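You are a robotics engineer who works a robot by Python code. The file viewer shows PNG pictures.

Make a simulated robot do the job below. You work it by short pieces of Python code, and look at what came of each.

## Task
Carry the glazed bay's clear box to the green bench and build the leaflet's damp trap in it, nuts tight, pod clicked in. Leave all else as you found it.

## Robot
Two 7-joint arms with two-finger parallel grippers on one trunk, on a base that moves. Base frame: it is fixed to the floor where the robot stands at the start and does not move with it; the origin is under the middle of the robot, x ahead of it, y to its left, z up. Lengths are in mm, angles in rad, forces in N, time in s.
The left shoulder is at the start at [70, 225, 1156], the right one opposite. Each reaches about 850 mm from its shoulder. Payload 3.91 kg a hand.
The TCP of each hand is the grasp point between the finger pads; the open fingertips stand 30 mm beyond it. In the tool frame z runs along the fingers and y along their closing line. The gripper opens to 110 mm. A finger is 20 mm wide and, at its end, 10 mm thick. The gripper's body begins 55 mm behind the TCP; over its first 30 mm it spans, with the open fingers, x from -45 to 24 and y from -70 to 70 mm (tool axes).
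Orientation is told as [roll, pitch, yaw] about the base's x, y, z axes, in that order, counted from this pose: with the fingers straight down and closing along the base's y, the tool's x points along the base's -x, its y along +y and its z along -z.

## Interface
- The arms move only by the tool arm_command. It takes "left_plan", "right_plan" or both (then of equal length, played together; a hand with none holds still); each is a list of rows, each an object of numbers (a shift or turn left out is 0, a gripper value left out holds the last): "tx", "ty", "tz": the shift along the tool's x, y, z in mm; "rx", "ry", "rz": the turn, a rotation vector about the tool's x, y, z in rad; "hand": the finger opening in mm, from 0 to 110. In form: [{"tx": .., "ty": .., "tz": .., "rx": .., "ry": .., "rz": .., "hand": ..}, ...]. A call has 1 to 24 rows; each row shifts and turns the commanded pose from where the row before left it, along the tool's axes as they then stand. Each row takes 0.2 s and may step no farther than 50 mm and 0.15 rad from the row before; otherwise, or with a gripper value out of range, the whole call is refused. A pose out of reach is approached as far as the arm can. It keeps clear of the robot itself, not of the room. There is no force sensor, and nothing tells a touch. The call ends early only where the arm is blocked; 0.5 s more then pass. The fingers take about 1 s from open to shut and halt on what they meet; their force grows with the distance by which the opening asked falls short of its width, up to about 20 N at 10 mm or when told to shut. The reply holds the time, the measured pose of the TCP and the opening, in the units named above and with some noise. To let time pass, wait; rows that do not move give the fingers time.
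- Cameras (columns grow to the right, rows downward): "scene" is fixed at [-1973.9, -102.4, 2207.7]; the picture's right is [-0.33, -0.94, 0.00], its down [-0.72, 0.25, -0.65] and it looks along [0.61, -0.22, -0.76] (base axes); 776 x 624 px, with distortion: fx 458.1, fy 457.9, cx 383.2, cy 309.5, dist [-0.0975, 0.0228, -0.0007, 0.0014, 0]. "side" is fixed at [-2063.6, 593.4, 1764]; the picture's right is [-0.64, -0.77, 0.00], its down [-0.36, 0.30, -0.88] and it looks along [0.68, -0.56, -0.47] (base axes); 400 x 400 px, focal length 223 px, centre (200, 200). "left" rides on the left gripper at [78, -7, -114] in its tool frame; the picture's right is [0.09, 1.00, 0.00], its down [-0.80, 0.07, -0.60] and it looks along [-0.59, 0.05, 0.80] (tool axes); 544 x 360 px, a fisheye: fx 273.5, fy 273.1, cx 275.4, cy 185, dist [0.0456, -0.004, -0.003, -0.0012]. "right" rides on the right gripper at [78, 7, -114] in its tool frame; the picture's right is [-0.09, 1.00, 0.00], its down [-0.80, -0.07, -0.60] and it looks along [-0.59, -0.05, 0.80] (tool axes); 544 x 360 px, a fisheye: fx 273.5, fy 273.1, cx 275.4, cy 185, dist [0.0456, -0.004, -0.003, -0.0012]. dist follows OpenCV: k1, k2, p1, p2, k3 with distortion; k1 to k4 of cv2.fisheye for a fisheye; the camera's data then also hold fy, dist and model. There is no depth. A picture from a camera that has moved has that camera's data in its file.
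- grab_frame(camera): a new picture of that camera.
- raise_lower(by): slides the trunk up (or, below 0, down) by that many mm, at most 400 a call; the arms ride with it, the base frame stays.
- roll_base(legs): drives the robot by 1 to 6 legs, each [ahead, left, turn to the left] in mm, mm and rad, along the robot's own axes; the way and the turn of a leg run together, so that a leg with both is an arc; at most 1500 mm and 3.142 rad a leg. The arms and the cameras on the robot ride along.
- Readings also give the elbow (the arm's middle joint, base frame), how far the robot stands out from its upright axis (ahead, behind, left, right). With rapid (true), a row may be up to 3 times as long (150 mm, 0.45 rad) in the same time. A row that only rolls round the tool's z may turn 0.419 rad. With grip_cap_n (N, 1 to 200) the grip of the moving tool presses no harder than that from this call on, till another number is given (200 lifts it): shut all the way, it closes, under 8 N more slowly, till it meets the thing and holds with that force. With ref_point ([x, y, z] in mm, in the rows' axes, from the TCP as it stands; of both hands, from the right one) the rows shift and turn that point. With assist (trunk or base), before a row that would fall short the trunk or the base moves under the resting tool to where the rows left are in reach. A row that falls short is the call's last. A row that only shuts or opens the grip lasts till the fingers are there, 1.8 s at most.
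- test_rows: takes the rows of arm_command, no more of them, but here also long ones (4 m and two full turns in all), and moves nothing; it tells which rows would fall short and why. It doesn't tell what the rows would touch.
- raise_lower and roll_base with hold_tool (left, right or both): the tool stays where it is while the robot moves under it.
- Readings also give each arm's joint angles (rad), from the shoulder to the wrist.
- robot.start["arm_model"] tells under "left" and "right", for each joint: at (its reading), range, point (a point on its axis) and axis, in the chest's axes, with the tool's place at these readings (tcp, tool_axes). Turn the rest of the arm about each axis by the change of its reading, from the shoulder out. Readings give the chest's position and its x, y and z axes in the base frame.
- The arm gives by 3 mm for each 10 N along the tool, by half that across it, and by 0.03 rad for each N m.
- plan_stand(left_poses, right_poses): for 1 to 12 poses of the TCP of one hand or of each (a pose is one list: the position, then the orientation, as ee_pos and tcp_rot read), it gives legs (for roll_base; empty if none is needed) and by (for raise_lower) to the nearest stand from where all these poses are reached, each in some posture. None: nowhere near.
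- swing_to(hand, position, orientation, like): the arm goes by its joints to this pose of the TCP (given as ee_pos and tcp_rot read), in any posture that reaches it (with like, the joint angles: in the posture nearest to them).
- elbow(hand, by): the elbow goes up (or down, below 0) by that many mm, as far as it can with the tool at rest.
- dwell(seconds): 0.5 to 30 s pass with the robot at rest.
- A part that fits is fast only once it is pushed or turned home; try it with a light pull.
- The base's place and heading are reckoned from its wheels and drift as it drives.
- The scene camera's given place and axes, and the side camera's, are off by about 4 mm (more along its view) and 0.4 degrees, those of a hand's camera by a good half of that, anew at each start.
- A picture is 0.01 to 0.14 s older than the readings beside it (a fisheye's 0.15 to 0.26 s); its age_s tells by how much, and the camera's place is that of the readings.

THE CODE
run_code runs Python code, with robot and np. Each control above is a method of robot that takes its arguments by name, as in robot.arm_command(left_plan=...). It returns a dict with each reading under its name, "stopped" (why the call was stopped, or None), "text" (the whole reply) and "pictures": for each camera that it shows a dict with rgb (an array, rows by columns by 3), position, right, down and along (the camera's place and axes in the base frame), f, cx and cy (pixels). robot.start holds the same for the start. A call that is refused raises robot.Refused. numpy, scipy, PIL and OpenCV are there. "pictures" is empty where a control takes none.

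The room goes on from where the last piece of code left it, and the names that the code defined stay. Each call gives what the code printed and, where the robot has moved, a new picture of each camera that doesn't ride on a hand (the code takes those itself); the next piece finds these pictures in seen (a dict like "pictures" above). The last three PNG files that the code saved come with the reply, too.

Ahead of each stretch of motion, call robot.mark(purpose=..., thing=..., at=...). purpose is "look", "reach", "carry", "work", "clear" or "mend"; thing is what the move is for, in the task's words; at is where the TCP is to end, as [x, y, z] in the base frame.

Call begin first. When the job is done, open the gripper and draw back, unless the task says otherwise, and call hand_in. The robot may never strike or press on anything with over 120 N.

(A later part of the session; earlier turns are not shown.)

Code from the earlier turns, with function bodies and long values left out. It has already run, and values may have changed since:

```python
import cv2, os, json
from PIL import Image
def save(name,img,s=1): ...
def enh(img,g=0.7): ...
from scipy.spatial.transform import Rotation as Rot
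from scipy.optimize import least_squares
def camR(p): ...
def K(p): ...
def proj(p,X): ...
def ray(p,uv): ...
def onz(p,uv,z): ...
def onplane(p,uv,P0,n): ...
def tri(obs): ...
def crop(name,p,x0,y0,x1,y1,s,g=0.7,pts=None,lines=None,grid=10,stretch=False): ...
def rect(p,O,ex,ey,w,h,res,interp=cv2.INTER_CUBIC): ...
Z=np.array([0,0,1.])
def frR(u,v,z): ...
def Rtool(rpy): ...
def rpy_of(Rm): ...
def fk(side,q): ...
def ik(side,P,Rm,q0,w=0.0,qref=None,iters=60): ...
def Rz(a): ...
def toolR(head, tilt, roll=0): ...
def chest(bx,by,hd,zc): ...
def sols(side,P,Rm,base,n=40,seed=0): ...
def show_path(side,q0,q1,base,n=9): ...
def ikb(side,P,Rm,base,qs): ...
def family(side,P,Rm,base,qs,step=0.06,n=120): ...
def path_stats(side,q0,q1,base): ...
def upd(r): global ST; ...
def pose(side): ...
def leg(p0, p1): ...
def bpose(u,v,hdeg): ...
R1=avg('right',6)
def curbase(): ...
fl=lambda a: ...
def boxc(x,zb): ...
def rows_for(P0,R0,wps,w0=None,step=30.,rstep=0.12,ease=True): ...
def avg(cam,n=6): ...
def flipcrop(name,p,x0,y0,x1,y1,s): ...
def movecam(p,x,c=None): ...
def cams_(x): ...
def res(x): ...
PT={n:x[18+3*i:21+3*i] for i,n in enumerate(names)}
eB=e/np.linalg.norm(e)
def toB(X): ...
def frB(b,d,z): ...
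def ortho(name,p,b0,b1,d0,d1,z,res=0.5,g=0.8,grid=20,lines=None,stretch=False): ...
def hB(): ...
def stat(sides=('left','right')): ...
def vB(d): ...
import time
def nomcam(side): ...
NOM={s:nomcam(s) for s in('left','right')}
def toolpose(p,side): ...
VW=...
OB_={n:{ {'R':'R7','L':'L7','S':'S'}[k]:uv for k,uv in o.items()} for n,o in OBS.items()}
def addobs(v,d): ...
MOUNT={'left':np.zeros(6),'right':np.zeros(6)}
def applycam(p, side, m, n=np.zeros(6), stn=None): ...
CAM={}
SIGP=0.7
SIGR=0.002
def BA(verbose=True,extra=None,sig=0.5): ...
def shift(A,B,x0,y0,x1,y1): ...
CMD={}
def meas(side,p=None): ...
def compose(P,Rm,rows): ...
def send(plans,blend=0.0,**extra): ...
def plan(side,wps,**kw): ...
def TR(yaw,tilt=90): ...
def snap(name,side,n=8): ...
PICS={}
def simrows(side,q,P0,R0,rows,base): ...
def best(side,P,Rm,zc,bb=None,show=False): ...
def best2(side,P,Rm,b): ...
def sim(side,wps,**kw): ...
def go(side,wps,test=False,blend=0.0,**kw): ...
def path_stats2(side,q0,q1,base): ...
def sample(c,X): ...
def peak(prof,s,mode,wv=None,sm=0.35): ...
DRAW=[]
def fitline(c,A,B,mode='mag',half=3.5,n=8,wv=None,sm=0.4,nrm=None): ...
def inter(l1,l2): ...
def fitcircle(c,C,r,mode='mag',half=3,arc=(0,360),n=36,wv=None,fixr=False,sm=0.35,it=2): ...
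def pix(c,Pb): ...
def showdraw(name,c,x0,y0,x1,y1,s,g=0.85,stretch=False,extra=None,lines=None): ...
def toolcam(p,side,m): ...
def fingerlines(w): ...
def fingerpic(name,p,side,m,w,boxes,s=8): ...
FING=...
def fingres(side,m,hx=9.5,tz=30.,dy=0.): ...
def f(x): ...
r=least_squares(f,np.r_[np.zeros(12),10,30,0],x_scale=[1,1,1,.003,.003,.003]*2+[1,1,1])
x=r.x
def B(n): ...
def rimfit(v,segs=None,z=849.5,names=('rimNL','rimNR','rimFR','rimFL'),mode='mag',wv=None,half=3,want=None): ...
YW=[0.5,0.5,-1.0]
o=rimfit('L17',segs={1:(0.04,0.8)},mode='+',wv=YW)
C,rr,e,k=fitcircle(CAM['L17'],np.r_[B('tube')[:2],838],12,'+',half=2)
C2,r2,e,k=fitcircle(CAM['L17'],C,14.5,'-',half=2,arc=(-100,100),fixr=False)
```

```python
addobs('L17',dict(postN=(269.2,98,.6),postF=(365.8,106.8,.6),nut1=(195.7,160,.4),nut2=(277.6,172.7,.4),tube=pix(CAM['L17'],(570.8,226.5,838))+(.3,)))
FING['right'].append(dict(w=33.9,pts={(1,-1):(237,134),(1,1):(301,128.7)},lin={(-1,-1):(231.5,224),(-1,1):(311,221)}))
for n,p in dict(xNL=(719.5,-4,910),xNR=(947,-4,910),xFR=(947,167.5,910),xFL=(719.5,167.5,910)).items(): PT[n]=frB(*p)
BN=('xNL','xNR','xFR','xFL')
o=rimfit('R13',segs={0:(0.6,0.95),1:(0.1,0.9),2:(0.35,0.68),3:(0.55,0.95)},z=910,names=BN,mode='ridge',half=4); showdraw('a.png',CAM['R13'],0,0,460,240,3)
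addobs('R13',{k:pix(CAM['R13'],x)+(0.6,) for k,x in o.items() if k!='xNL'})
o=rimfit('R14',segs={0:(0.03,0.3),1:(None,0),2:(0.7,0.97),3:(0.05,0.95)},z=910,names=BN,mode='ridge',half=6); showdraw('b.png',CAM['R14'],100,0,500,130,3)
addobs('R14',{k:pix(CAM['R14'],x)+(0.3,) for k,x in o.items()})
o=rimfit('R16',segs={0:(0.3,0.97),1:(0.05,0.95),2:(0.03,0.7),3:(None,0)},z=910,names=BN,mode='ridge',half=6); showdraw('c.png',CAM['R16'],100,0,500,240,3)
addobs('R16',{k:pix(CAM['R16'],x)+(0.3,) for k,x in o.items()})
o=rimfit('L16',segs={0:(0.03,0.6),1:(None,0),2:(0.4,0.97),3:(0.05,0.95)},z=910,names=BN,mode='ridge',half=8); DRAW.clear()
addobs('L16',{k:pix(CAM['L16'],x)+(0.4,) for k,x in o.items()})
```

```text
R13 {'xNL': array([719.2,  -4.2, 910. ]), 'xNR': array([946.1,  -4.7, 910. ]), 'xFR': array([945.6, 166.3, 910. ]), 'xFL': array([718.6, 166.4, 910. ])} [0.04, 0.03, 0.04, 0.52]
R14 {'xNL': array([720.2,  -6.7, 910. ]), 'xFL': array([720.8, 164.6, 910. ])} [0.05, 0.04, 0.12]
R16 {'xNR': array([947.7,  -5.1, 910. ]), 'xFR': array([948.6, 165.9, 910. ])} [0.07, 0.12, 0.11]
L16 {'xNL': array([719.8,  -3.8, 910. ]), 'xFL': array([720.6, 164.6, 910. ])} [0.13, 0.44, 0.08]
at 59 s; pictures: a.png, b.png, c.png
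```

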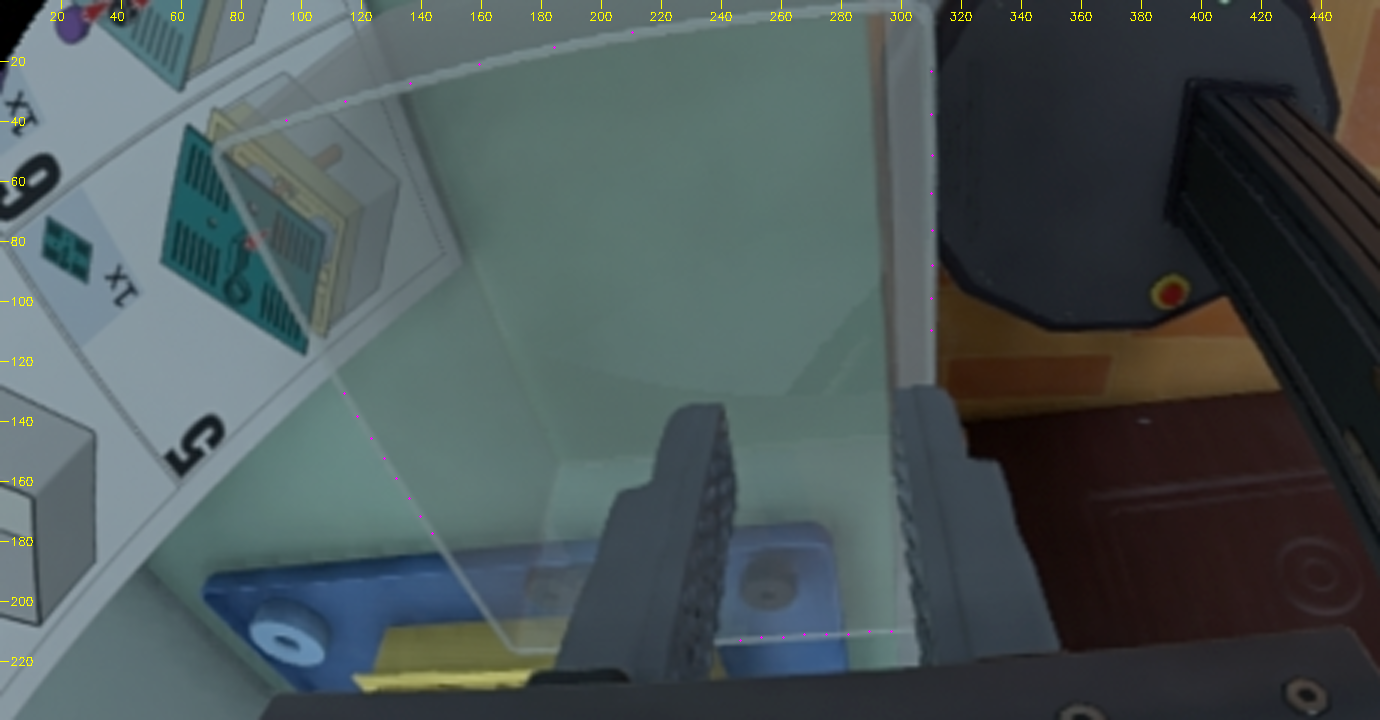

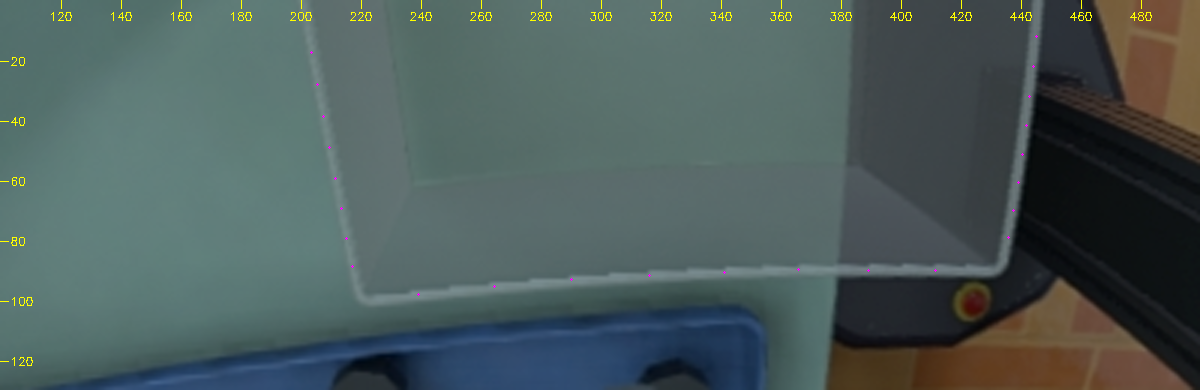

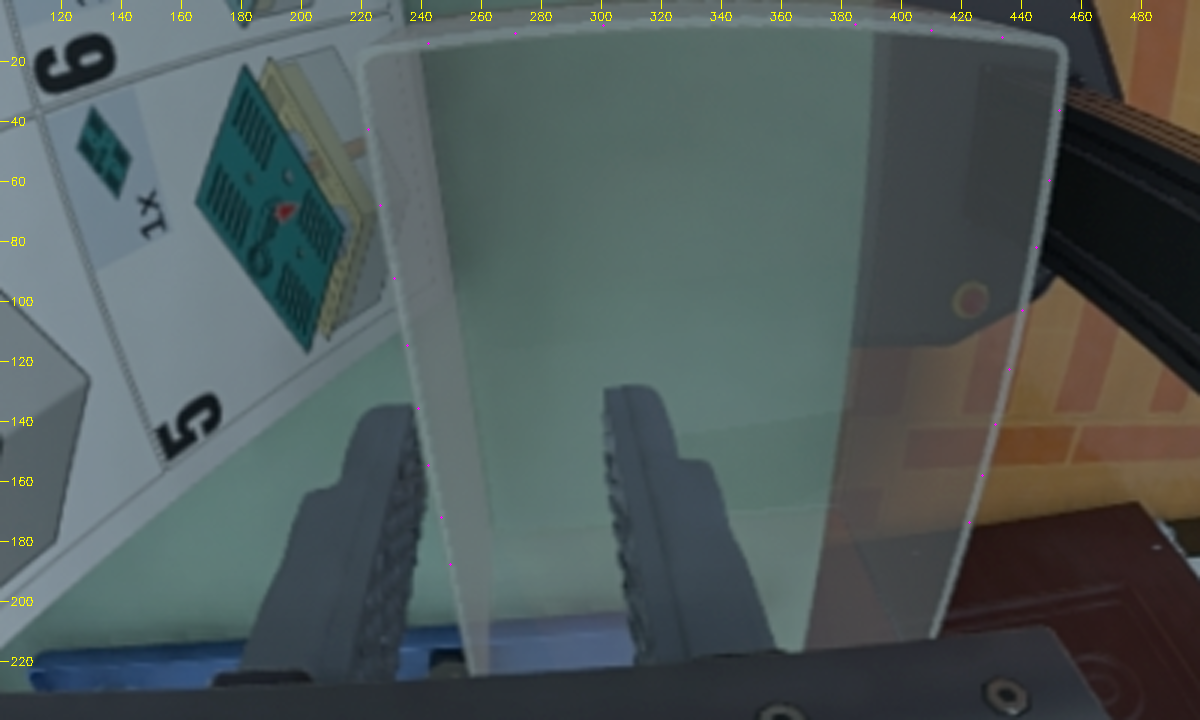

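```python
XP={'hx':[9.64,10,1.],'tz':[29.7,30,.5],'dy':[0.5,0,1.]}
def BA(verbose=True,extra=None,sig=0.5,nfev=25):
    vs=list(VW); ns=[n for n in OB_ if sum(v in VW for v in OB_[n])>=2]; nst=max(v['st'] for v in VW.values()); xs=list(XP)
    o0=12; o1=12+len(xs); o2=o1+3*nst; o3=o2+6*len(vs)
    TP={v:toolpose(VW[v]['p'],VW[v]['h']) for v in vs if VW[v]['h']}
    idx={v:[i for i,n in enumerate(ns) if v in OB_[n]] for v in vs}; uv={v:np.array([OB_[ns[i]][v][:2] for i in idx[v]]) for v in vs}
    sg={v:np.array([OB_[ns[i]][v][2] if len(OB_[ns[i]][v])>2 else sig for i in idx[v]]) for v in vs}
    pri=np.r_[([2.5]*3+[0.004]*3)*2,[XP[k][2] for k in xs],[30,30,0.05]*nst,np.concatenate([[30,30,10,.01,.01,.03] if VW[v]['h'] is None else [SIGP]*3+[SIGR]*3 for v in vs])]
    mu=np.zeros(o3); mu[o0:o1]=[XP[k][1] for k in xs]
    def camv(x,i):
        w=VW[vs[i]]; n=x[o2+6*i:o2+6*i+6]
        return movecam(w['p'],n) if w['h'] is None else applycam(w['p'],w['h'],x[0:6] if w['h']=='left' else x[6:12],n,x[o1+3*(w['st']-1):o1+3*w['st']] if w['st'] else None)
    def rv(x,i):
        v=vs[i]
        return ((proj(camv(x,i),x[o3:].reshape(-1,3)[idx[v]])-uv[v])/sg[v][:,None]).ravel() if idx[v] else np.zeros(0)
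    def rf(x):
        p=dict(zip(xs,x[o0:o1])); return np.r_[fingres('left',x[:6],p['hx'],p['tz'],p['dy']),fingres('right',x[6:12],p['hx'],p['tz'],p['dy'])]/0.6
    def re(x): return np.array(extra(dict(zip(ns,toB(x[o3:].reshape(-1,3)))),dict(zip(xs,x[o0:o1])))) if extra else np.zeros(0)
    blocks=[]
    for i,v in enumerate(vs):
        w=VW[v]; cols=list(range(o2+6*i,o2+6*i+6))
        if w['h']: cols+=list(range(0,6) if w['h']=='left' else range(6,12))
        if w['st']: cols+=list(range(o1+3*(w['st']-1),o1+3*w['st']))
        blocks.append((lambda x,i=i:rv(x,i),cols,idx[v]))
    blocks+= [(rf,list(range(o1)),None),(re,list(range(o0,o1))+list(range(o3,o3+3*len(ns))),None)]
    X0=[PT[n] if n in PT else tri([(CAM.get(v,VW[v]['p']),OB_[n][v][:2]) for v in OB_[n] if v in VW])[0] for n in ns]
    x=np.r_[MOUNT['left'],MOUNT['right'],[XP[k][0] for k in xs],np.zeros(o3-o1),np.ravel(X0)]; sc=np.r_[pri,np.ones(3*len(ns))]
    for it in range(nfev):
        H=np.zeros((len(x),len(x))); g=np.zeros(len(x)); H[range(o3),range(o3)]=1/pri**2; g[:o3]=(x[:o3]-mu)/pri**2; H[range(o3,len(x)),range(o3,len(x))]=1e-6
        for f,cols,pi in blocks:
            r0=f(x)
            if not len(r0): continue
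            J=np.zeros((len(r0),len(x)))
            for j in cols:
                h=sc[j]*1e-3; y=x.copy(); y[j]+=h; J[:,j]=(f(y)-r0)/h
            if pi is not None:
                for a in range(3):
                    y=x.copy(); y[o3+a::3]+=1e-3; d=(f(y)-r0)/1e-3
                    for k,ii in enumerate(pi): J[2*k:2*k+2,o3+3*ii+a]=d[2*k:2*k+2]
            w=1/np.sqrt(1+(r0/2)**2); H+=J.T@(J*w[:,None]); g+=J.T@(w*r0)
        dx=-np.linalg.solve(H,g); x+=dx
        if np.abs(dx/sc).max()<0.01: break
    sd=np.sqrt(np.diag(np.linalg.inv(H))); MOUNT.update(left=x[:6].copy(),right=x[6:12].copy()); PT.update(dict(zip(ns,x[o3:].reshape(-1,3).copy())))
    for i,v in enumerate(vs): CAM[v]=camv(x,i)
    for k,val in zip(xs,x[o0:o1]): XP[k][0]=val
    for v in PICS:
        if v not in VW:
            w=PICS[v]; CAM[v]=applycam(w['p'],w['h'],MOUNT[w['h']],stn=x[o1+3*(w['st']-1):o1+3*w['st']] if w['st'] else None)
    for j,s in enumerate(('left','right')): print(s,MOUNT[s][:3].round(2),np.degrees(MOUNT[s][3:]).round(2),'sd',sd[6*j:6*j+3].round(2),np.degrees(sd[6*j+3:6*j+6]).round(2))
    print({k:round(v[0],2) for k,v in XP.items()},'finger rms',np.sqrt(np.mean(rf(x)**2)).round(2),'its',it)
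    print('view corrections',' '.join('%s%s%s'%(v,vB(x[o2+6*i:o2+6*i+3]).round(1),np.degrees(vB(x[o2+6*i+3:o2+6*i+6])).round(2)) for i,v in enumerate(vs) if i>=len(vs)-4))
    for i,n in enumerate(ns):
        if verbose is True or (verbose and n in verbose):
            print(n,B(n).round(1),'sd',sd[o3+3*i:o3+3*i+3].round(1),' '.join('%s(%.1f,%.1f)'%(v,*(proj(CAM[v],PT[n])[0]-OB_[n][v][:2])) for v in OB_[n] if v in VW))
def rectc(X,ns,s=0.15):
    a,b,c,d=[X[n] for n in ns]; u=b-a; v=d-a
    return list((a+c-b-d)/s)+[u@v/np.linalg.norm(u)/s,u[2]/0.3,v[2]/0.3]
def shapes(X,p):
    o=rectc(X,('rimNL','rimNR','rimFR','rimFL'))+rectc(X,BN)
    o+=[(X[n][2]-X['tab1'][2])/0.3 for n in('tab2','tab3','tab4')]+[(X['nut1'][2]-X['nut2'][2])/0.3,(X['postN'][2]-X['postF'][2])/0.3]
    cen=np.mean([X[n] for n in('rimNL','rimNR','rimFR','rimFL')],0); o+=list(((X['postN']+X['postF'])/2-cen)[:2]/0.3)
    o+=[(X['holeN'][2]-X[n][2])/0.3 for n in('holeF','holeFl')]
    return o
t=time.time(); BA(extra=shapes); print(time.time()-t)
```

```text
left [-1.78  2.15  0.99] [-0.15 -0.31 -0.09] sd [0.39 0.28 0.73] [0.08 0.09 0.09]
right [-4.45  1.81  7.42] [-0.15 -0.11 -0.05] sd [0.41 0.27 0.71] [0.09 0.1  0.09]
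{'hx': np.float64(9.61), 'tz': np.float64(29.42), 'dy': np.float64(0.67)} finger rms 0.67 its 4
view corrections R16[-0.8 -0.4  0.3][-0.03  0.03  0.08] L16[-0.4 -0.1 -0. ][-0.   -0.06  0.07] R17[ 0.  -0.2 -0. ][-0.01 -0.    0.03] L17[ 1.3  0.7 -0.3][-0.02 -0.07 -0.04]
tab1 [257.5  79.3 821.1] sd [1. 1. 1.] R7(0.6,-0.2) L7(-0.3,0.2) S(0.2,0.1) L9(0.2,0.2) L16(-0.1,-0.0)
tab2 [379.9 107.8 821.1] sd [0.9 0.9 1. ] R7(-0.1,0.1) L7(0.1,0.1) S(-0.1,0.1) L9(-0.1,0.0) L16(0.1,-0.1)
tab3 [471.1 397.8 821.1] sd [1.  0.9 1. ] R7(1.5,0.1) S(0.4,0.3) L17(-0.1,0.2) L16(0.6,0.5)
tab4 [607.3 407.  821.1] sd [1.  0.9 1. ] R7(-0.1,-0.1) S(0.2,0.3) L9(0.2,0.4) R9(-0.2,0.1) L17(-0.3,-0.1) R14(0.0,-0.1) R13(-0.2,0.4)
nut1 [631.8  71.1 822.7] sd [0.7 0.8 0.9] R7(0.0,-0.4) S(-0.2,0.1) L9(-0.2,0.1) L17(0.1,0.0) L16(0.0,0.2) R14(0.3,0.2) R13(-0.1,0.3) R17(0.8,-0.1)
nut2 [644.3 191.5 822.7] sd [0.8 0.8 0.9] R7(0.3,-0.3) S(0.0,0.1) L9(-0.0,0.0) L17(0.2,0.0) L16(-0.3,-0.0) R14(0.6,0.3)
pod [261.3 144.5 824.2] sd [1.  1.1 1.7] R7(-0.2,0.3) S(-0.1,0.3) L9(0.2,-0.0) L16(-0.0,-0.2)
floattip [457.1  77.6 941.1] sd [0.7 0.8 1.1] R7(0.0,0.1) S(-0.1,0.2) L9(-0.2,0.1) L17(0.2,0.6) L16(0.6,-0.2)
postN [518.1 169.6 865.9] sd [0.8 0.7 1. ] R7(0.1,0.2) S(0.1,-0.4) L9(0.2,-0.3) L17(-0.4,0.5) L16(0.6,0.4)
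postF [515.2 279.9 866. ] sd [0.9 0.8 1. ] R7(-0.1,-0.2) S(-0.3,-0.4) L9(0.0,-1.7) L17(0.7,-0.0)
rimNR [608.  109.1 847.1] sd [0.7 0.7 0.8] R7(-0.3,-0.3) S(0.1,-0.1) L9(0.1,-0.1) R9(0.5,0.6) L17(0.2,0.0) L16(-0.2,-0.1) R14(-0.1,0.1)
rimNL [429.6 105.7 847.2] sd [0.7 0.7 0.9] R7(-0.1,-0.0) S(-0.1,-0.0) L9(-0.2,0.2) R9(0.6,-0.2) L17(-0.1,-0.1) L16(-0.6,0.4)
rimFR [603.5 343.6 847.2] sd [0.8 0.8 0.9] R7(0.4,0.3) S(0.1,0.2) L9(0.1,-0.2) R9(-0.5,-0.1) R14(-0.1,-0.2) L17(-0.0,-0.0)
rimFL [425.1 340.2 847.3] sd [0.9 0.8 0.9] R7(-0.5,-0.0) S(-0.4,-0.2) R9(0.2,-0.6) L17(0.1,0.1) L16(0.2,-0.0)
baskbotNR [598.8 116.6 805.2] sd [0.9 1.3 1.3] R7(-0.5,-0.1) S(-0.3,-0.5) R9(-0.3,-0.2) R14(0.2,0.3)
baskbotFR [597.1 333.5 805.9] sd [1.  2.  1.6] R7(-0.2,-0.1) S(0.0,0.1) R9(0.2,0.1) R14(-0.1,0.0)
lidNL [216.  189.6 803.7] sd [1.2 1.2 1.9] R7(0.1,0.0) S(-0.0,0.4) L9(-0.3,0.2) L16(0.4,-0.1)
bFL [ -2.9   1.1 793.2] sd [1.4 1.6 2.1] R7(-0.3,0.3) L7(0.4,0.0) S(-0.4,-0.2) L9(0.2,-0.5) L16(-0.7,0.5)
bFR [1296.9    5.   795.4] sd [2.6 2.2 3.1] L7(-0.2,-0.4) S(0.3,0.0)
lBR [1260.1  170.1  806.5] sd [2.5 1.8 2. ] R7(-0.2,0.0) L7(0.7,0.3) S(-0.2,-0.1)
lTR [1259.4  321.4 1064.6] sd [2.7 2.  1.5] R7(0.2,-0.0) L7(-0.3,0.0) S(-0.1,0.1)
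lBL [841.8 165.5 803.5] sd [0.9 1.2 1.3] R7(0.0,0.1) S(0.3,-0.3) L9(0.2,-0.3) R9(-0.3,-0.1) R13(1.1,0.2) R16(-0.7,-0.5)
holeN [303.4 253.9 808.2] sd [1.3 1.1 1.8] L9(0.2,0.1) S(-0.1,-0.0) L16(-0.2,-0.0)
holeF [301.2 364.2 808.2] sd [1.5 1.3 1.8] L9(-0.3,0.1) S(0.3,-0.0) L16(0.2,-0.2)
holeFl [248.3 306.6 808.2] sd [1.4 1.3 1.8] L9(-0.1,0.2) S(0.3,0.0) L16(0.1,-0.4)
lidFL [208.3 427.4 800.7] sd [2.  1.9 2.9] L9(-0.0,-0.0) S(0.0,-0.0)
lidFR [386.2 428.6 807.6] sd [1.6 1.4 2.2] L9(0.1,0.2) S(0.1,-0.1) L17(-0.4,0.1)
tube [570.8 225.8 836.1] sd [1.9 1.2 3.8] L17(0.0,0.0) L16(0.2,-0.1) L9(-0.1,-0.0)
xNR [946.9  -5.1 908.4] sd [0.8 0.8 0.9] R13(0.1,0.2) R16(0.1,-0.1)
xFR [947.3 163.9 908.4] sd [0.7 0.7 0.9] R13(-0.2,-0.8) R16(0.0,0.3)
xFL [721.8 164.3 908.4] sd [0.6 0.7 0.9] R13(0.2,-0.1) R14(-0.0,0.1) L16(-0.2,0.0)
xNL [721.5  -4.7 908.4] sd [0.8 0.8 0.9] R14(-0.2,-0.0) L16(-0.3,-0.3)
0.32915687561035156
at 59 s; pictures: none, as the robot has not moved
```

```python
byaw=np.degrees(np.arctan2(-(B('rimFR')-B('rimNR'))[0],(B('rimFR')-B('rimNR'))[1])); print(byaw)
Gp=np.array([517.7,169.7,841.])
robot.mark(purpose='reach',thing='yellow basket',at=fl(frB(*Gp)))
wp=[(frB(Gp[0],Gp[1],930),TR(-90+byaw),34,28),(frB(Gp[0],Gp[1],860),None,34,20),(frB(*Gp),None,34,10)]
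sim('left',wp); go('left',wp,test=True)
rl=plan('left',wp); rr=[{'hand':float(h)} for h in np.linspace(34,110,6)[1:]]
send({'left':rl,'right':rr}); stat()
cl=snap('L18','left'); c=snap('R18','right')
crop('a.png',cl,0,0,544,260,2.6,g=0.85,grid=20,pts=list(PT.values()))
crop('b.png',c,100,50,444,240,4,g=0.85,grid=20,pts=list(PT.values()))
```

```text
1.0984723867992237
sim 11 / 11 ok end [ 1.85  0.71 -2.45  1.74 -0.84  0.1   0.99] margin [0.67 1.11 0.11 0.61 0.28 1.65 1.99] elb [ 364.    9. 1296.]
11 every row is in reach
left 11 rows; at [517.4 169.7 841.6] err [-0.3 -0.   0.6] [-0.11 -0.03  0.23] w 34.0
right 11 rows; at [1068.4   70.9  966.9] err [-0.9  0.6  0.8] [-0.35  0.07 -0.  ] w 110.0
t 62.0 base [ 775.46 -295.79] -0.2 chest z 1244.9
left tcp [516.5 169.5 841.8] rpy [ -0.2   0.  -88.6] w 34.0 elb [ 343.   -3. 1258.] q [ 1.68  0.82 -2.19  1.71 -1.02  0.    0.9 ]
right tcp [1069.2   70.6  966.4] rpy [  0.3 -38.   89.7] w 110.0 elb [1299. -213. 1236.] q [-0.7   1.54  0.53  2.02 -1.13  0.5   0.48]
at 62 s; pictures: scene, side, a.png, b.png
```

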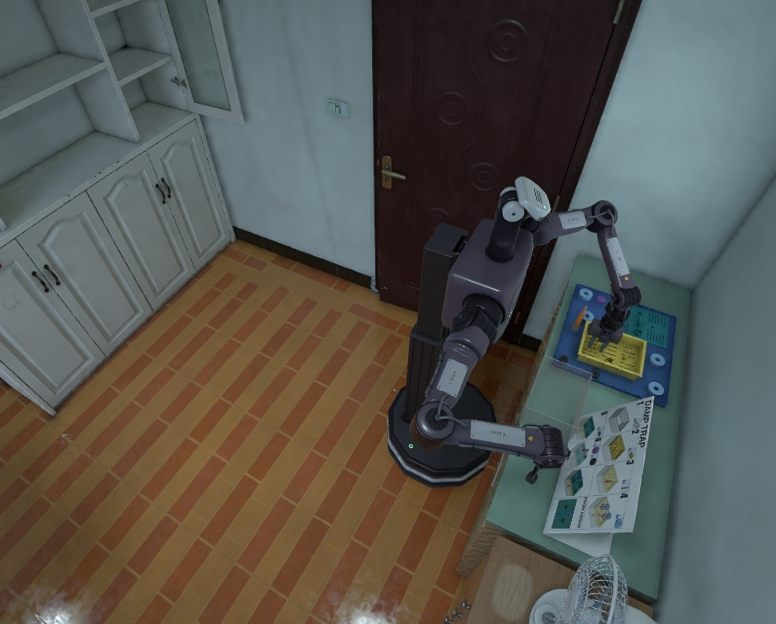

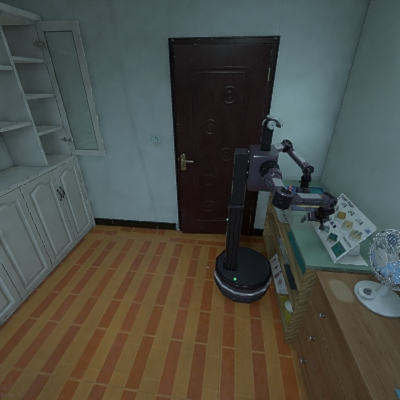

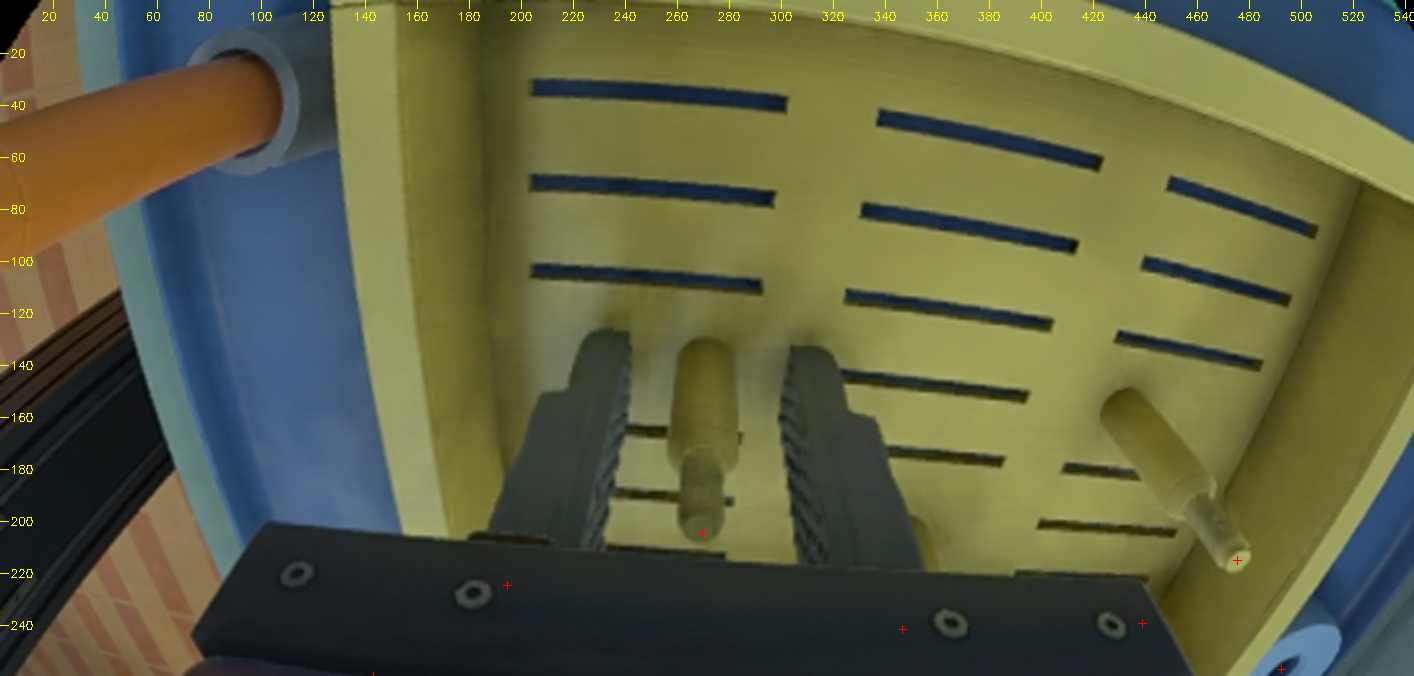

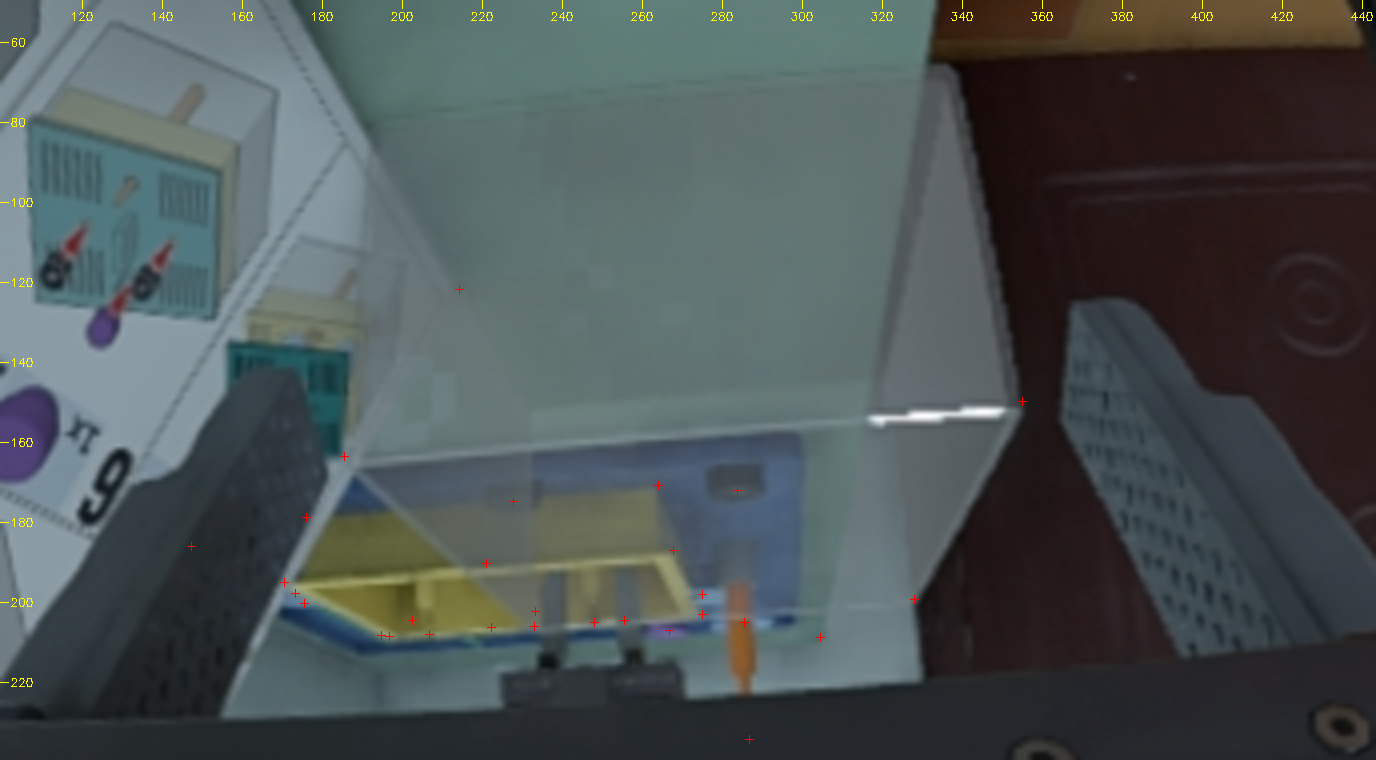

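```python
send({'left':[{'hand':0.}]})
c19=snap('L19','left')
robot.mark(purpose='carry',thing='yellow basket',at=fl(frB(779.4,79.6,905)))
wp=[(frB(Gp[0],Gp[1],860),None,None,8),(frB(Gp[0]+15,Gp[1]+5,975),None,None,25)]
go('left',wp); stat(['left'])
c20=snap('L20','left'); r20=snap('R20','right')
crop('a.png',c19,100,0,544,260,3.2,g=0.85,grid=20,pts=list(PT.values()))
crop('b.png',c20,100,0,544,260,3.2,g=0.85,grid=20)
crop('c.png',CAM['L18'],220,110,500,230,5,g=0.7,grid=10)
```

```text
left 1 rows; at [517.6 169.3 841.9] err [-0.1 -0.4  0.9] [-0.12 -0.02  0.24] w 13.6
left 8 rows; at [531.8 175.  974.7] err [-0.9  0.3 -0.3] [-0.42 -0.04  0.21] w 13.6
t 65.0 base [ 775.46 -295.79] -0.2 chest z 1244.4
left tcp [531.6 176.2 974.8] rpy [ -0.4  -0.1 -88.7] w 13.6 elb [ 335.  -26. 1311.] q [ 1.93  0.87 -2.06  1.85 -1.31  0.17  0.97]
at 65 s; pictures: scene, side, a.png, b.png, c.png
```

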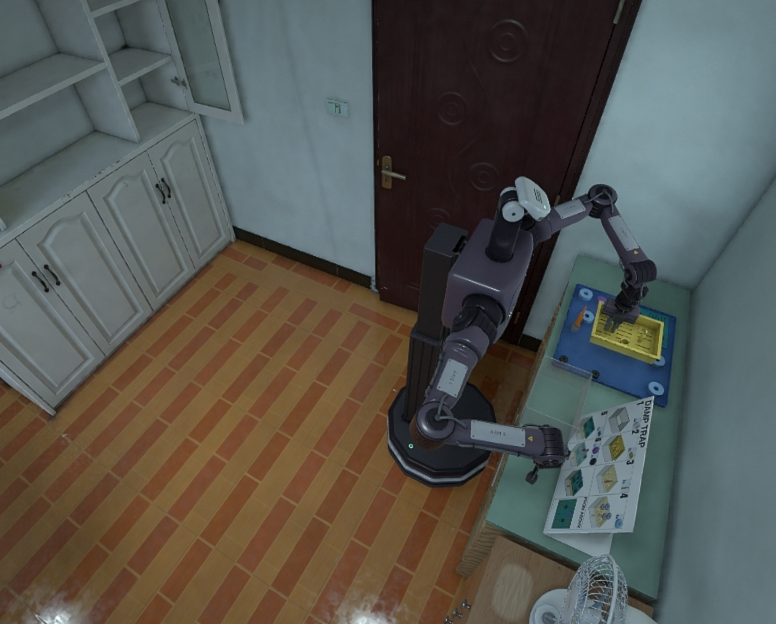

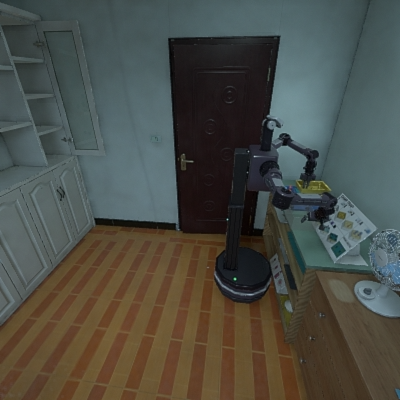

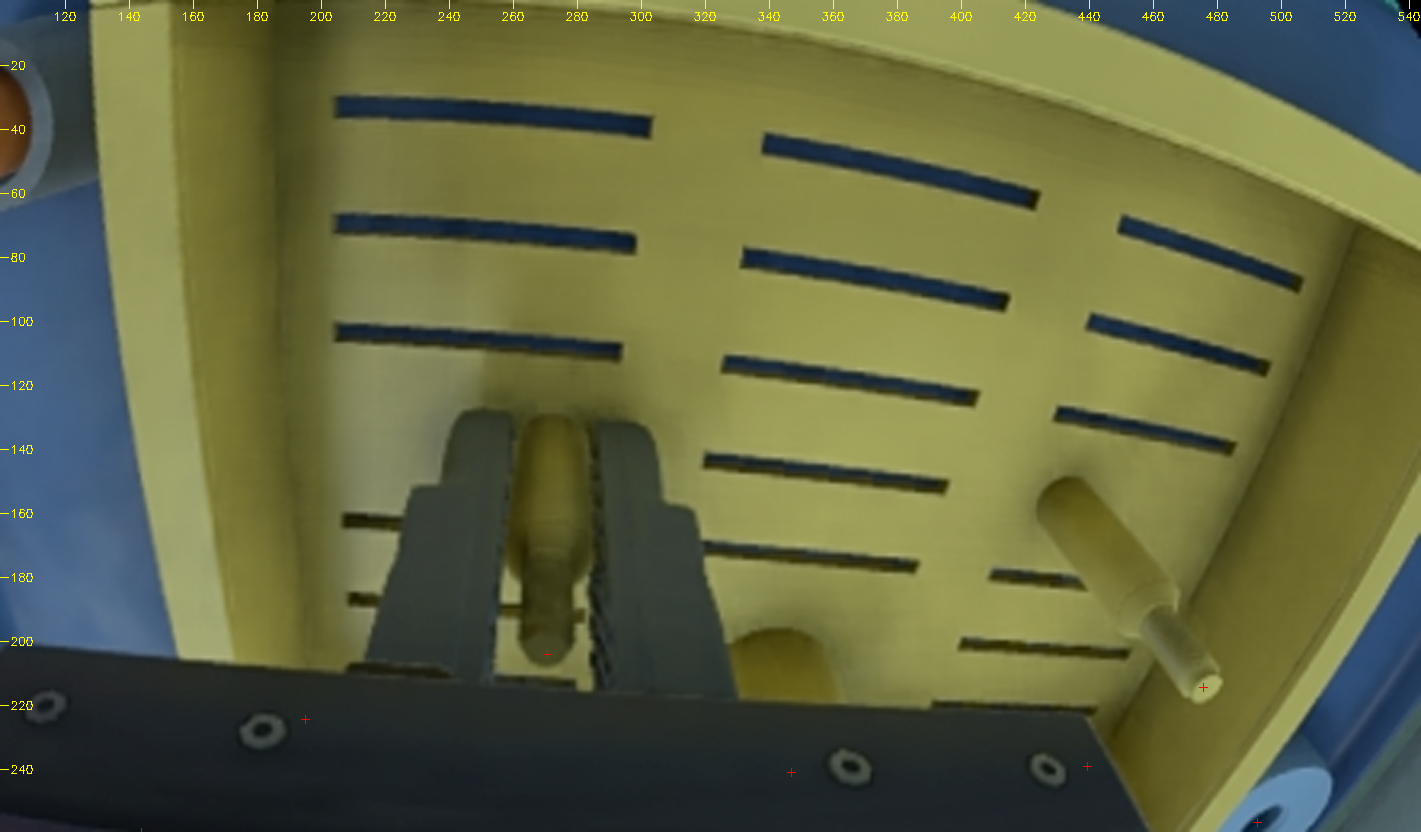

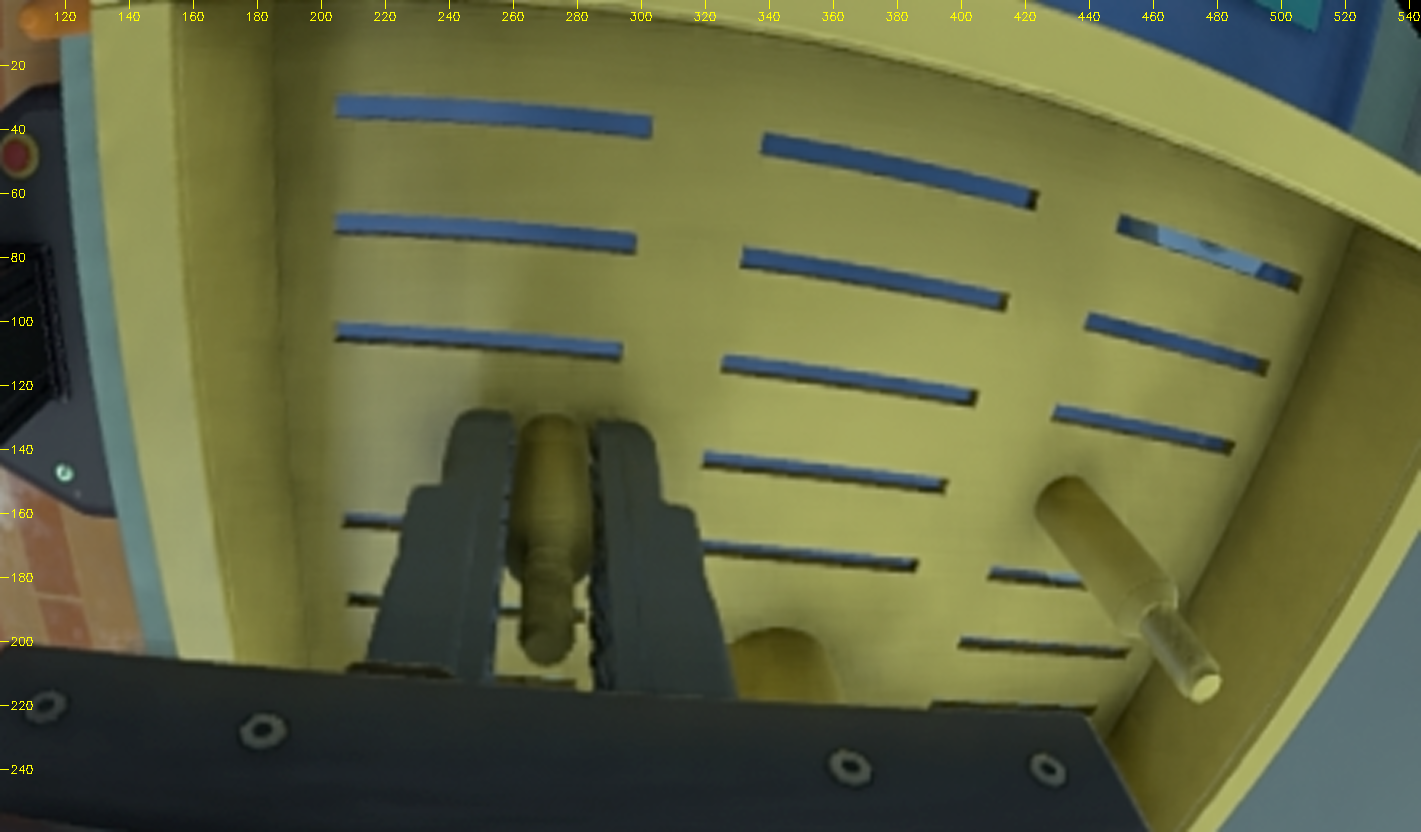

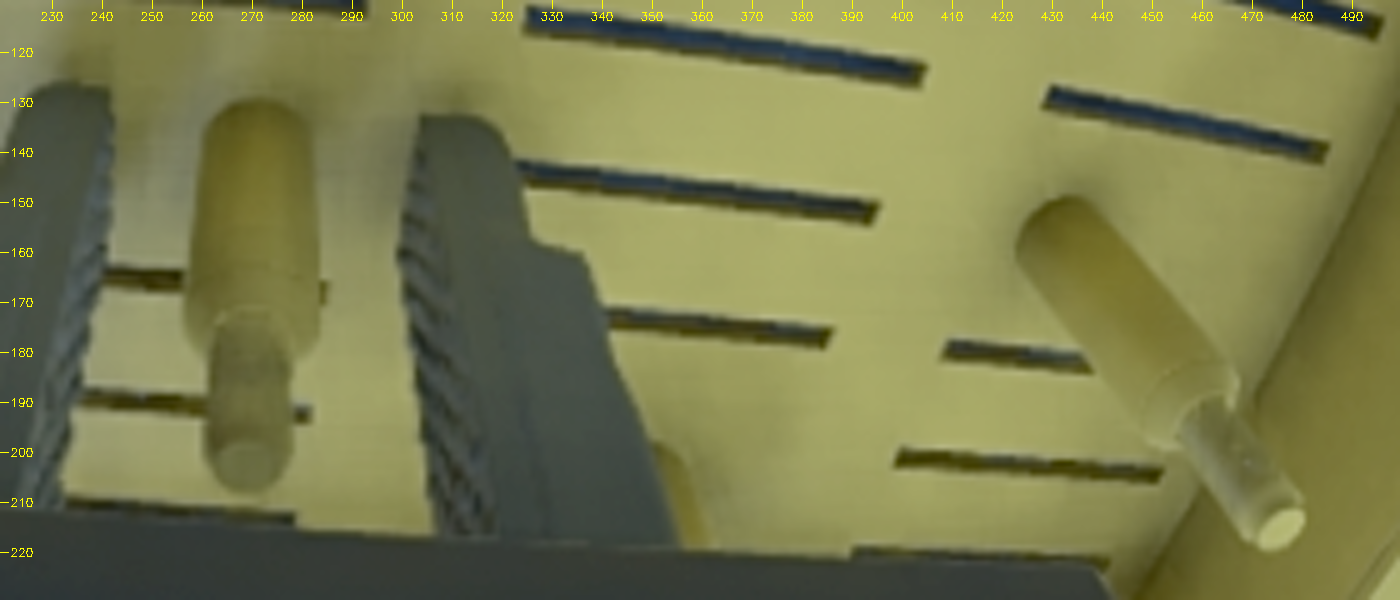

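```python
VW['L18']=PICS['L18']; VW['R18']=PICS['R18']
addobs('L18',dict(postN=(269.3,202.5,.4),postF=(475.7,214.8,.4)))
FING['left'].append(dict(w=34.0,pts={(1,-1):(241.7,127),(1,1):(303.5,132.5)},lin={(-1,-1):(232,211),(-1,1):(307,216.5)}))
o=rimfit('L18',segs={0:(0.08,0.7),1:(None,0),2:(0.35,0.75),3:(0.32,0.6)},z=847.2,mode='+',wv=YW,half=2.5); DRAW.clear()
addobs('L18',{k:pix(CAM['L18'],x)+(0.5,) for k,x in o.items()})
addobs('R18',dict(rimNR=(267.5,188.3,.6),rimFR=(171,195.5,.8),nut1=(283.5,172.5,1)))
o=rimfit('R18',segs={0:(0.1,0.9),1:(0.25,0.9),2:(0.5,0.95),3:(None,0)},z=908.4,names=BN,mode='ridge',half=5); showdraw('b.png',CAM['R18'],150,120,380,230,6,stretch=True)
addobs('R18',{k:pix(CAM['R18'],x)+(0.7,) for k,x in o.items()})
BA(extra=shapes,verbose=['postN','postF','rimNL','rimNR','rimFR','rimFL','floattip']+list(BN))
c=applycam(PICS['L20']['p'],'left',MOUNT['left']); P,Rm=CAM['L18']['P'],CAM['L18']['R']
tc=toolcam(PICS['L20']['p'],'left',MOUNT['left'])
INH={n:Rm.T@(PT[n]-P) for n in('postN','postF','rimNL','rimNR','rimFR','rimFL','tube')}
print({k:v.round(2) for k,v in INH.items()})
print(shift(CAM['L18'],CAM['L20'],320,40,500,200),shift(CAM['L18'],CAM['L20'],195,25,320,120))
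```

```text
L18 {'rimNL': array([429.2, 105.4, 847.2]), 'rimFL': array([424.4, 341.6, 847.2])} [0.02, 0.02, 0.01]
R18 {'xNR': array([942.4,  -5.4, 908.4]), 'xFR': array([943.5, 163.1, 908.4])} [0.09, 0.13, 0.6]
left [-1.82  2.05  0.99] [-0.14 -0.3  -0.1 ] sd [0.35 0.23 0.67] [0.07 0.09 0.08]
right [-4.48  1.8   7.33] [-0.16 -0.11 -0.05] sd [0.36 0.25 0.65] [0.08 0.1  0.08]
{'hx': np.float64(9.6), 'tz': np.float64(29.3), 'dy': np.float64(0.65)} finger rms 0.74 its 4
view corrections R17[-0.  -0.2  0. ][-0.01  0.    0.03] L17[ 1.1  0.7 -0.2][-0.01 -0.06 -0.03] L18[ 0.3  0.1 -0. ][-0.06 -0.02 -0.02] R18[ 0.5  0.1 -0.3][ 0.   -0.06  0.03]
floattip [456.8  77.6 941.3] sd [0.6 0.7 1. ] R7(0.0,0.1) S(-0.1,0.2) L9(-0.3,0.1) L17(0.3,0.6) L16(0.6,-0.2)
postN [517.4 169.4 865.8] sd [0.5 0.5 0.8] R7(0.2,0.0) S(0.0,-0.4) L9(0.4,-0.4) L17(-0.4,-0.0) L16(0.8,0.3) L18(0.0,0.2)
postF [515.2 279.9 865.9] sd [0.7 0.6 0.8] R7(-0.2,-0.3) S(-0.3,-0.2) L9(-0.1,-1.7) L17(0.7,0.1) L18(-0.0,-0.1)
rimNR [607.6 109.2 847.6] sd [0.5 0.5 0.7] R7(-0.3,-0.2) S(0.2,-0.1) L9(0.1,-0.0) R9(0.4,0.6) L17(0.2,0.1) L16(-0.2,-0.0) R14(-0.2,0.1) R18(0.5,-0.5)
rimNL [429.5 105.7 847.7] sd [0.5 0.5 0.8] R7(-0.1,0.1) S(-0.1,-0.0) L9(-0.4,0.2) R9(0.6,-0.2) L17(-0.1,-0.1) L16(-0.6,0.4) L18(0.0,-0.1)
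rimFR [603.  343.3 847.7] sd [0.7 0.6 0.8] R7(0.5,0.4) S(0.1,0.1) L9(0.1,-0.2) R9(-0.4,-0.0) R14(-0.1,-0.0) L17(-0.0,-0.0) R18(-0.3,0.1)
rimFL [424.9 339.9 847.8] sd [0.7 0.6 0.8] R7(-0.5,0.0) S(-0.4,-0.2) R9(0.2,-0.6) L17(0.1,0.1) L16(0.2,-0.0) L18(-0.2,-0.0)
xNR [946.3  -4.9 909.1] sd [0.7 0.6 0.7] R13(0.0,0.2) R16(0.1,-0.1) R18(0.4,-0.3)
xFR [946.8 163.4 909.1] sd [0.6 0.6 0.7] R13(-0.2,-1.0) R16(0.1,0.3) R18(-1.2,0.1)
xFL [721.4 164.  909.1] sd [0.6 0.6 0.7] R13(0.3,0.1) R14(0.0,0.0) L16(-0.3,-0.0)
xNL [720.9  -4.4 909.1] sd [0.6 0.7 0.7] R14(-0.2,0.0) L16(-0.4,-0.2)
{'postN': array([  0.29,  -0.48, -24.25]), 'postF': array([ -0.06, 110.03, -24.71]), 'rimNL': array([ 89.65, -62.08,  -6.02]), 'rimNR': array([-88.49, -62.7 ,  -5.78]), 'rimFR': array([-89.28, 171.53,  -6.62]), 'rimFL': array([ 88.85, 172.16,  -6.87]), 'tube': array([-54.06,  54.62,   4.95])}
(0.87, array([ 0.19, -0.29], dtype=float32)) (0.883, array([2.03, 0.27], dtype=float32))
at 65 s; pictures: b.png
```

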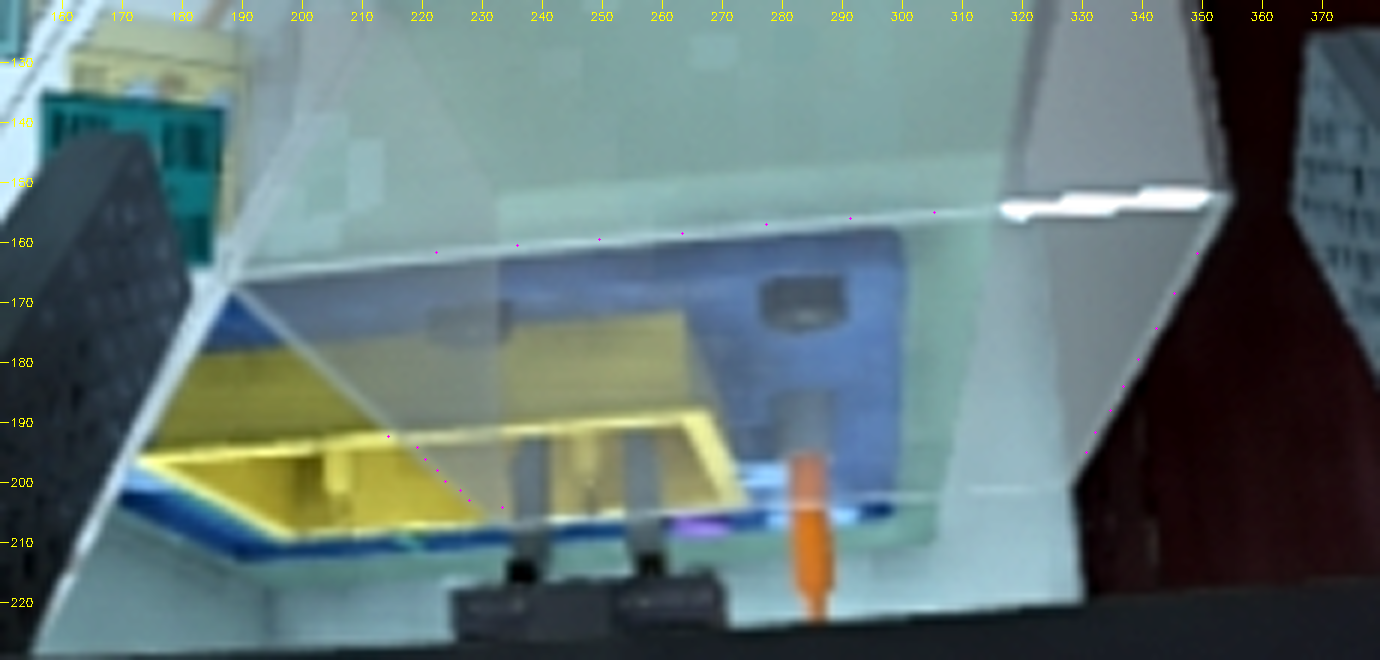

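```python
def kabsch(A,W):
    A=np.array(A);W=np.array(W); a=A.mean(0); w=W.mean(0); Rm=Rot.align_vectors(W-w,A-a)[0].as_matrix(); return w-Rm@a,Rm
for k in INH: INH[k]=INH[k]+[0,0.4,0]
BC=np.mean([B(n) for n in BN],0); e=(B('xNR')-B('xNL'))+(B('xFR')-B('xFL')); BY=np.arctan2(e[1],e[0]); print(BC,np.degrees(BY))
def inbox(x,y,z): return frB(BC[0]+x*np.cos(BY)-y*np.sin(BY),BC[1]+x*np.sin(BY)+y*np.cos(BY),z)
Pk,Rk=kabsch([INH[n] for n in('rimNL','rimNR','rimFR','rimFL')],[inbox(-117.1,89.1,912),inbox(-117.1,-89.1,912),inbox(117.1,-89.1,912),inbox(117.1,89.1,912)])
print(toB(Pk),np.degrees(rpy_of(Rk)-[0,0,hB()]))
CMD['left']=(CMD['left'][0]+0.5*(meas('left')[0]-CMD['left'][0]),CMD['left'][1])
wp=[(frB(650,100,978),TR(-162),None,22),(Pk+62*Z-15*eB,Rk,None,25),(Pk+52*Z,Rk,None,10)]
sim('left',wp,rstep=0.13); 
go('left',wp,rstep=0.13); stat(['left'])
c21=snap('L21','left'); r21=snap('R21','right'); S21=avg('scene',8)
P,Rm=meas('left'); W={n:P+Rm@v for n,v in INH.items()}
crop('a.png',c21,0,0,544,260,2.6,g=0.85,grid=20,lines=[[PT[n] for n in BN+BN[:1]]])
crop('b.png',r21,150,120,380,230,6,stretch=True,pts=list(W.values())+[PT[n] for n in BN])
```

```text
[833.85  79.52 909.09] -0.15319186081987432
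[778.7   79.29 905.88] [ -0.21  -0.08 180.04]
sim 17 / 17 ok end [ 1.88  0.2  -1.95  1.95 -1.17  0.18  0.16] margin [0.99 0.61 0.5  0.39 0.16 1.82 2.11] elb [ 508.   62. 1330.]
left 17 rows; at [778.7  79.3 957.5] err [ 0.  -0.  -0.4] [-0.18 -0.2   0.22] w 13.6
t 69.2 base [ 775.46 -295.79] -0.2 chest z 1245.7
left tcp [777.9  80.1 958.2] rpy [  -0.1   -0.2 -179.7] w 13.6 elb [ 510.   63. 1330.] q [ 1.88  0.2  -1.95  1.94 -1.17  0.17  0.15]
at 69 s; pictures: scene, side, a.png, b.png
```

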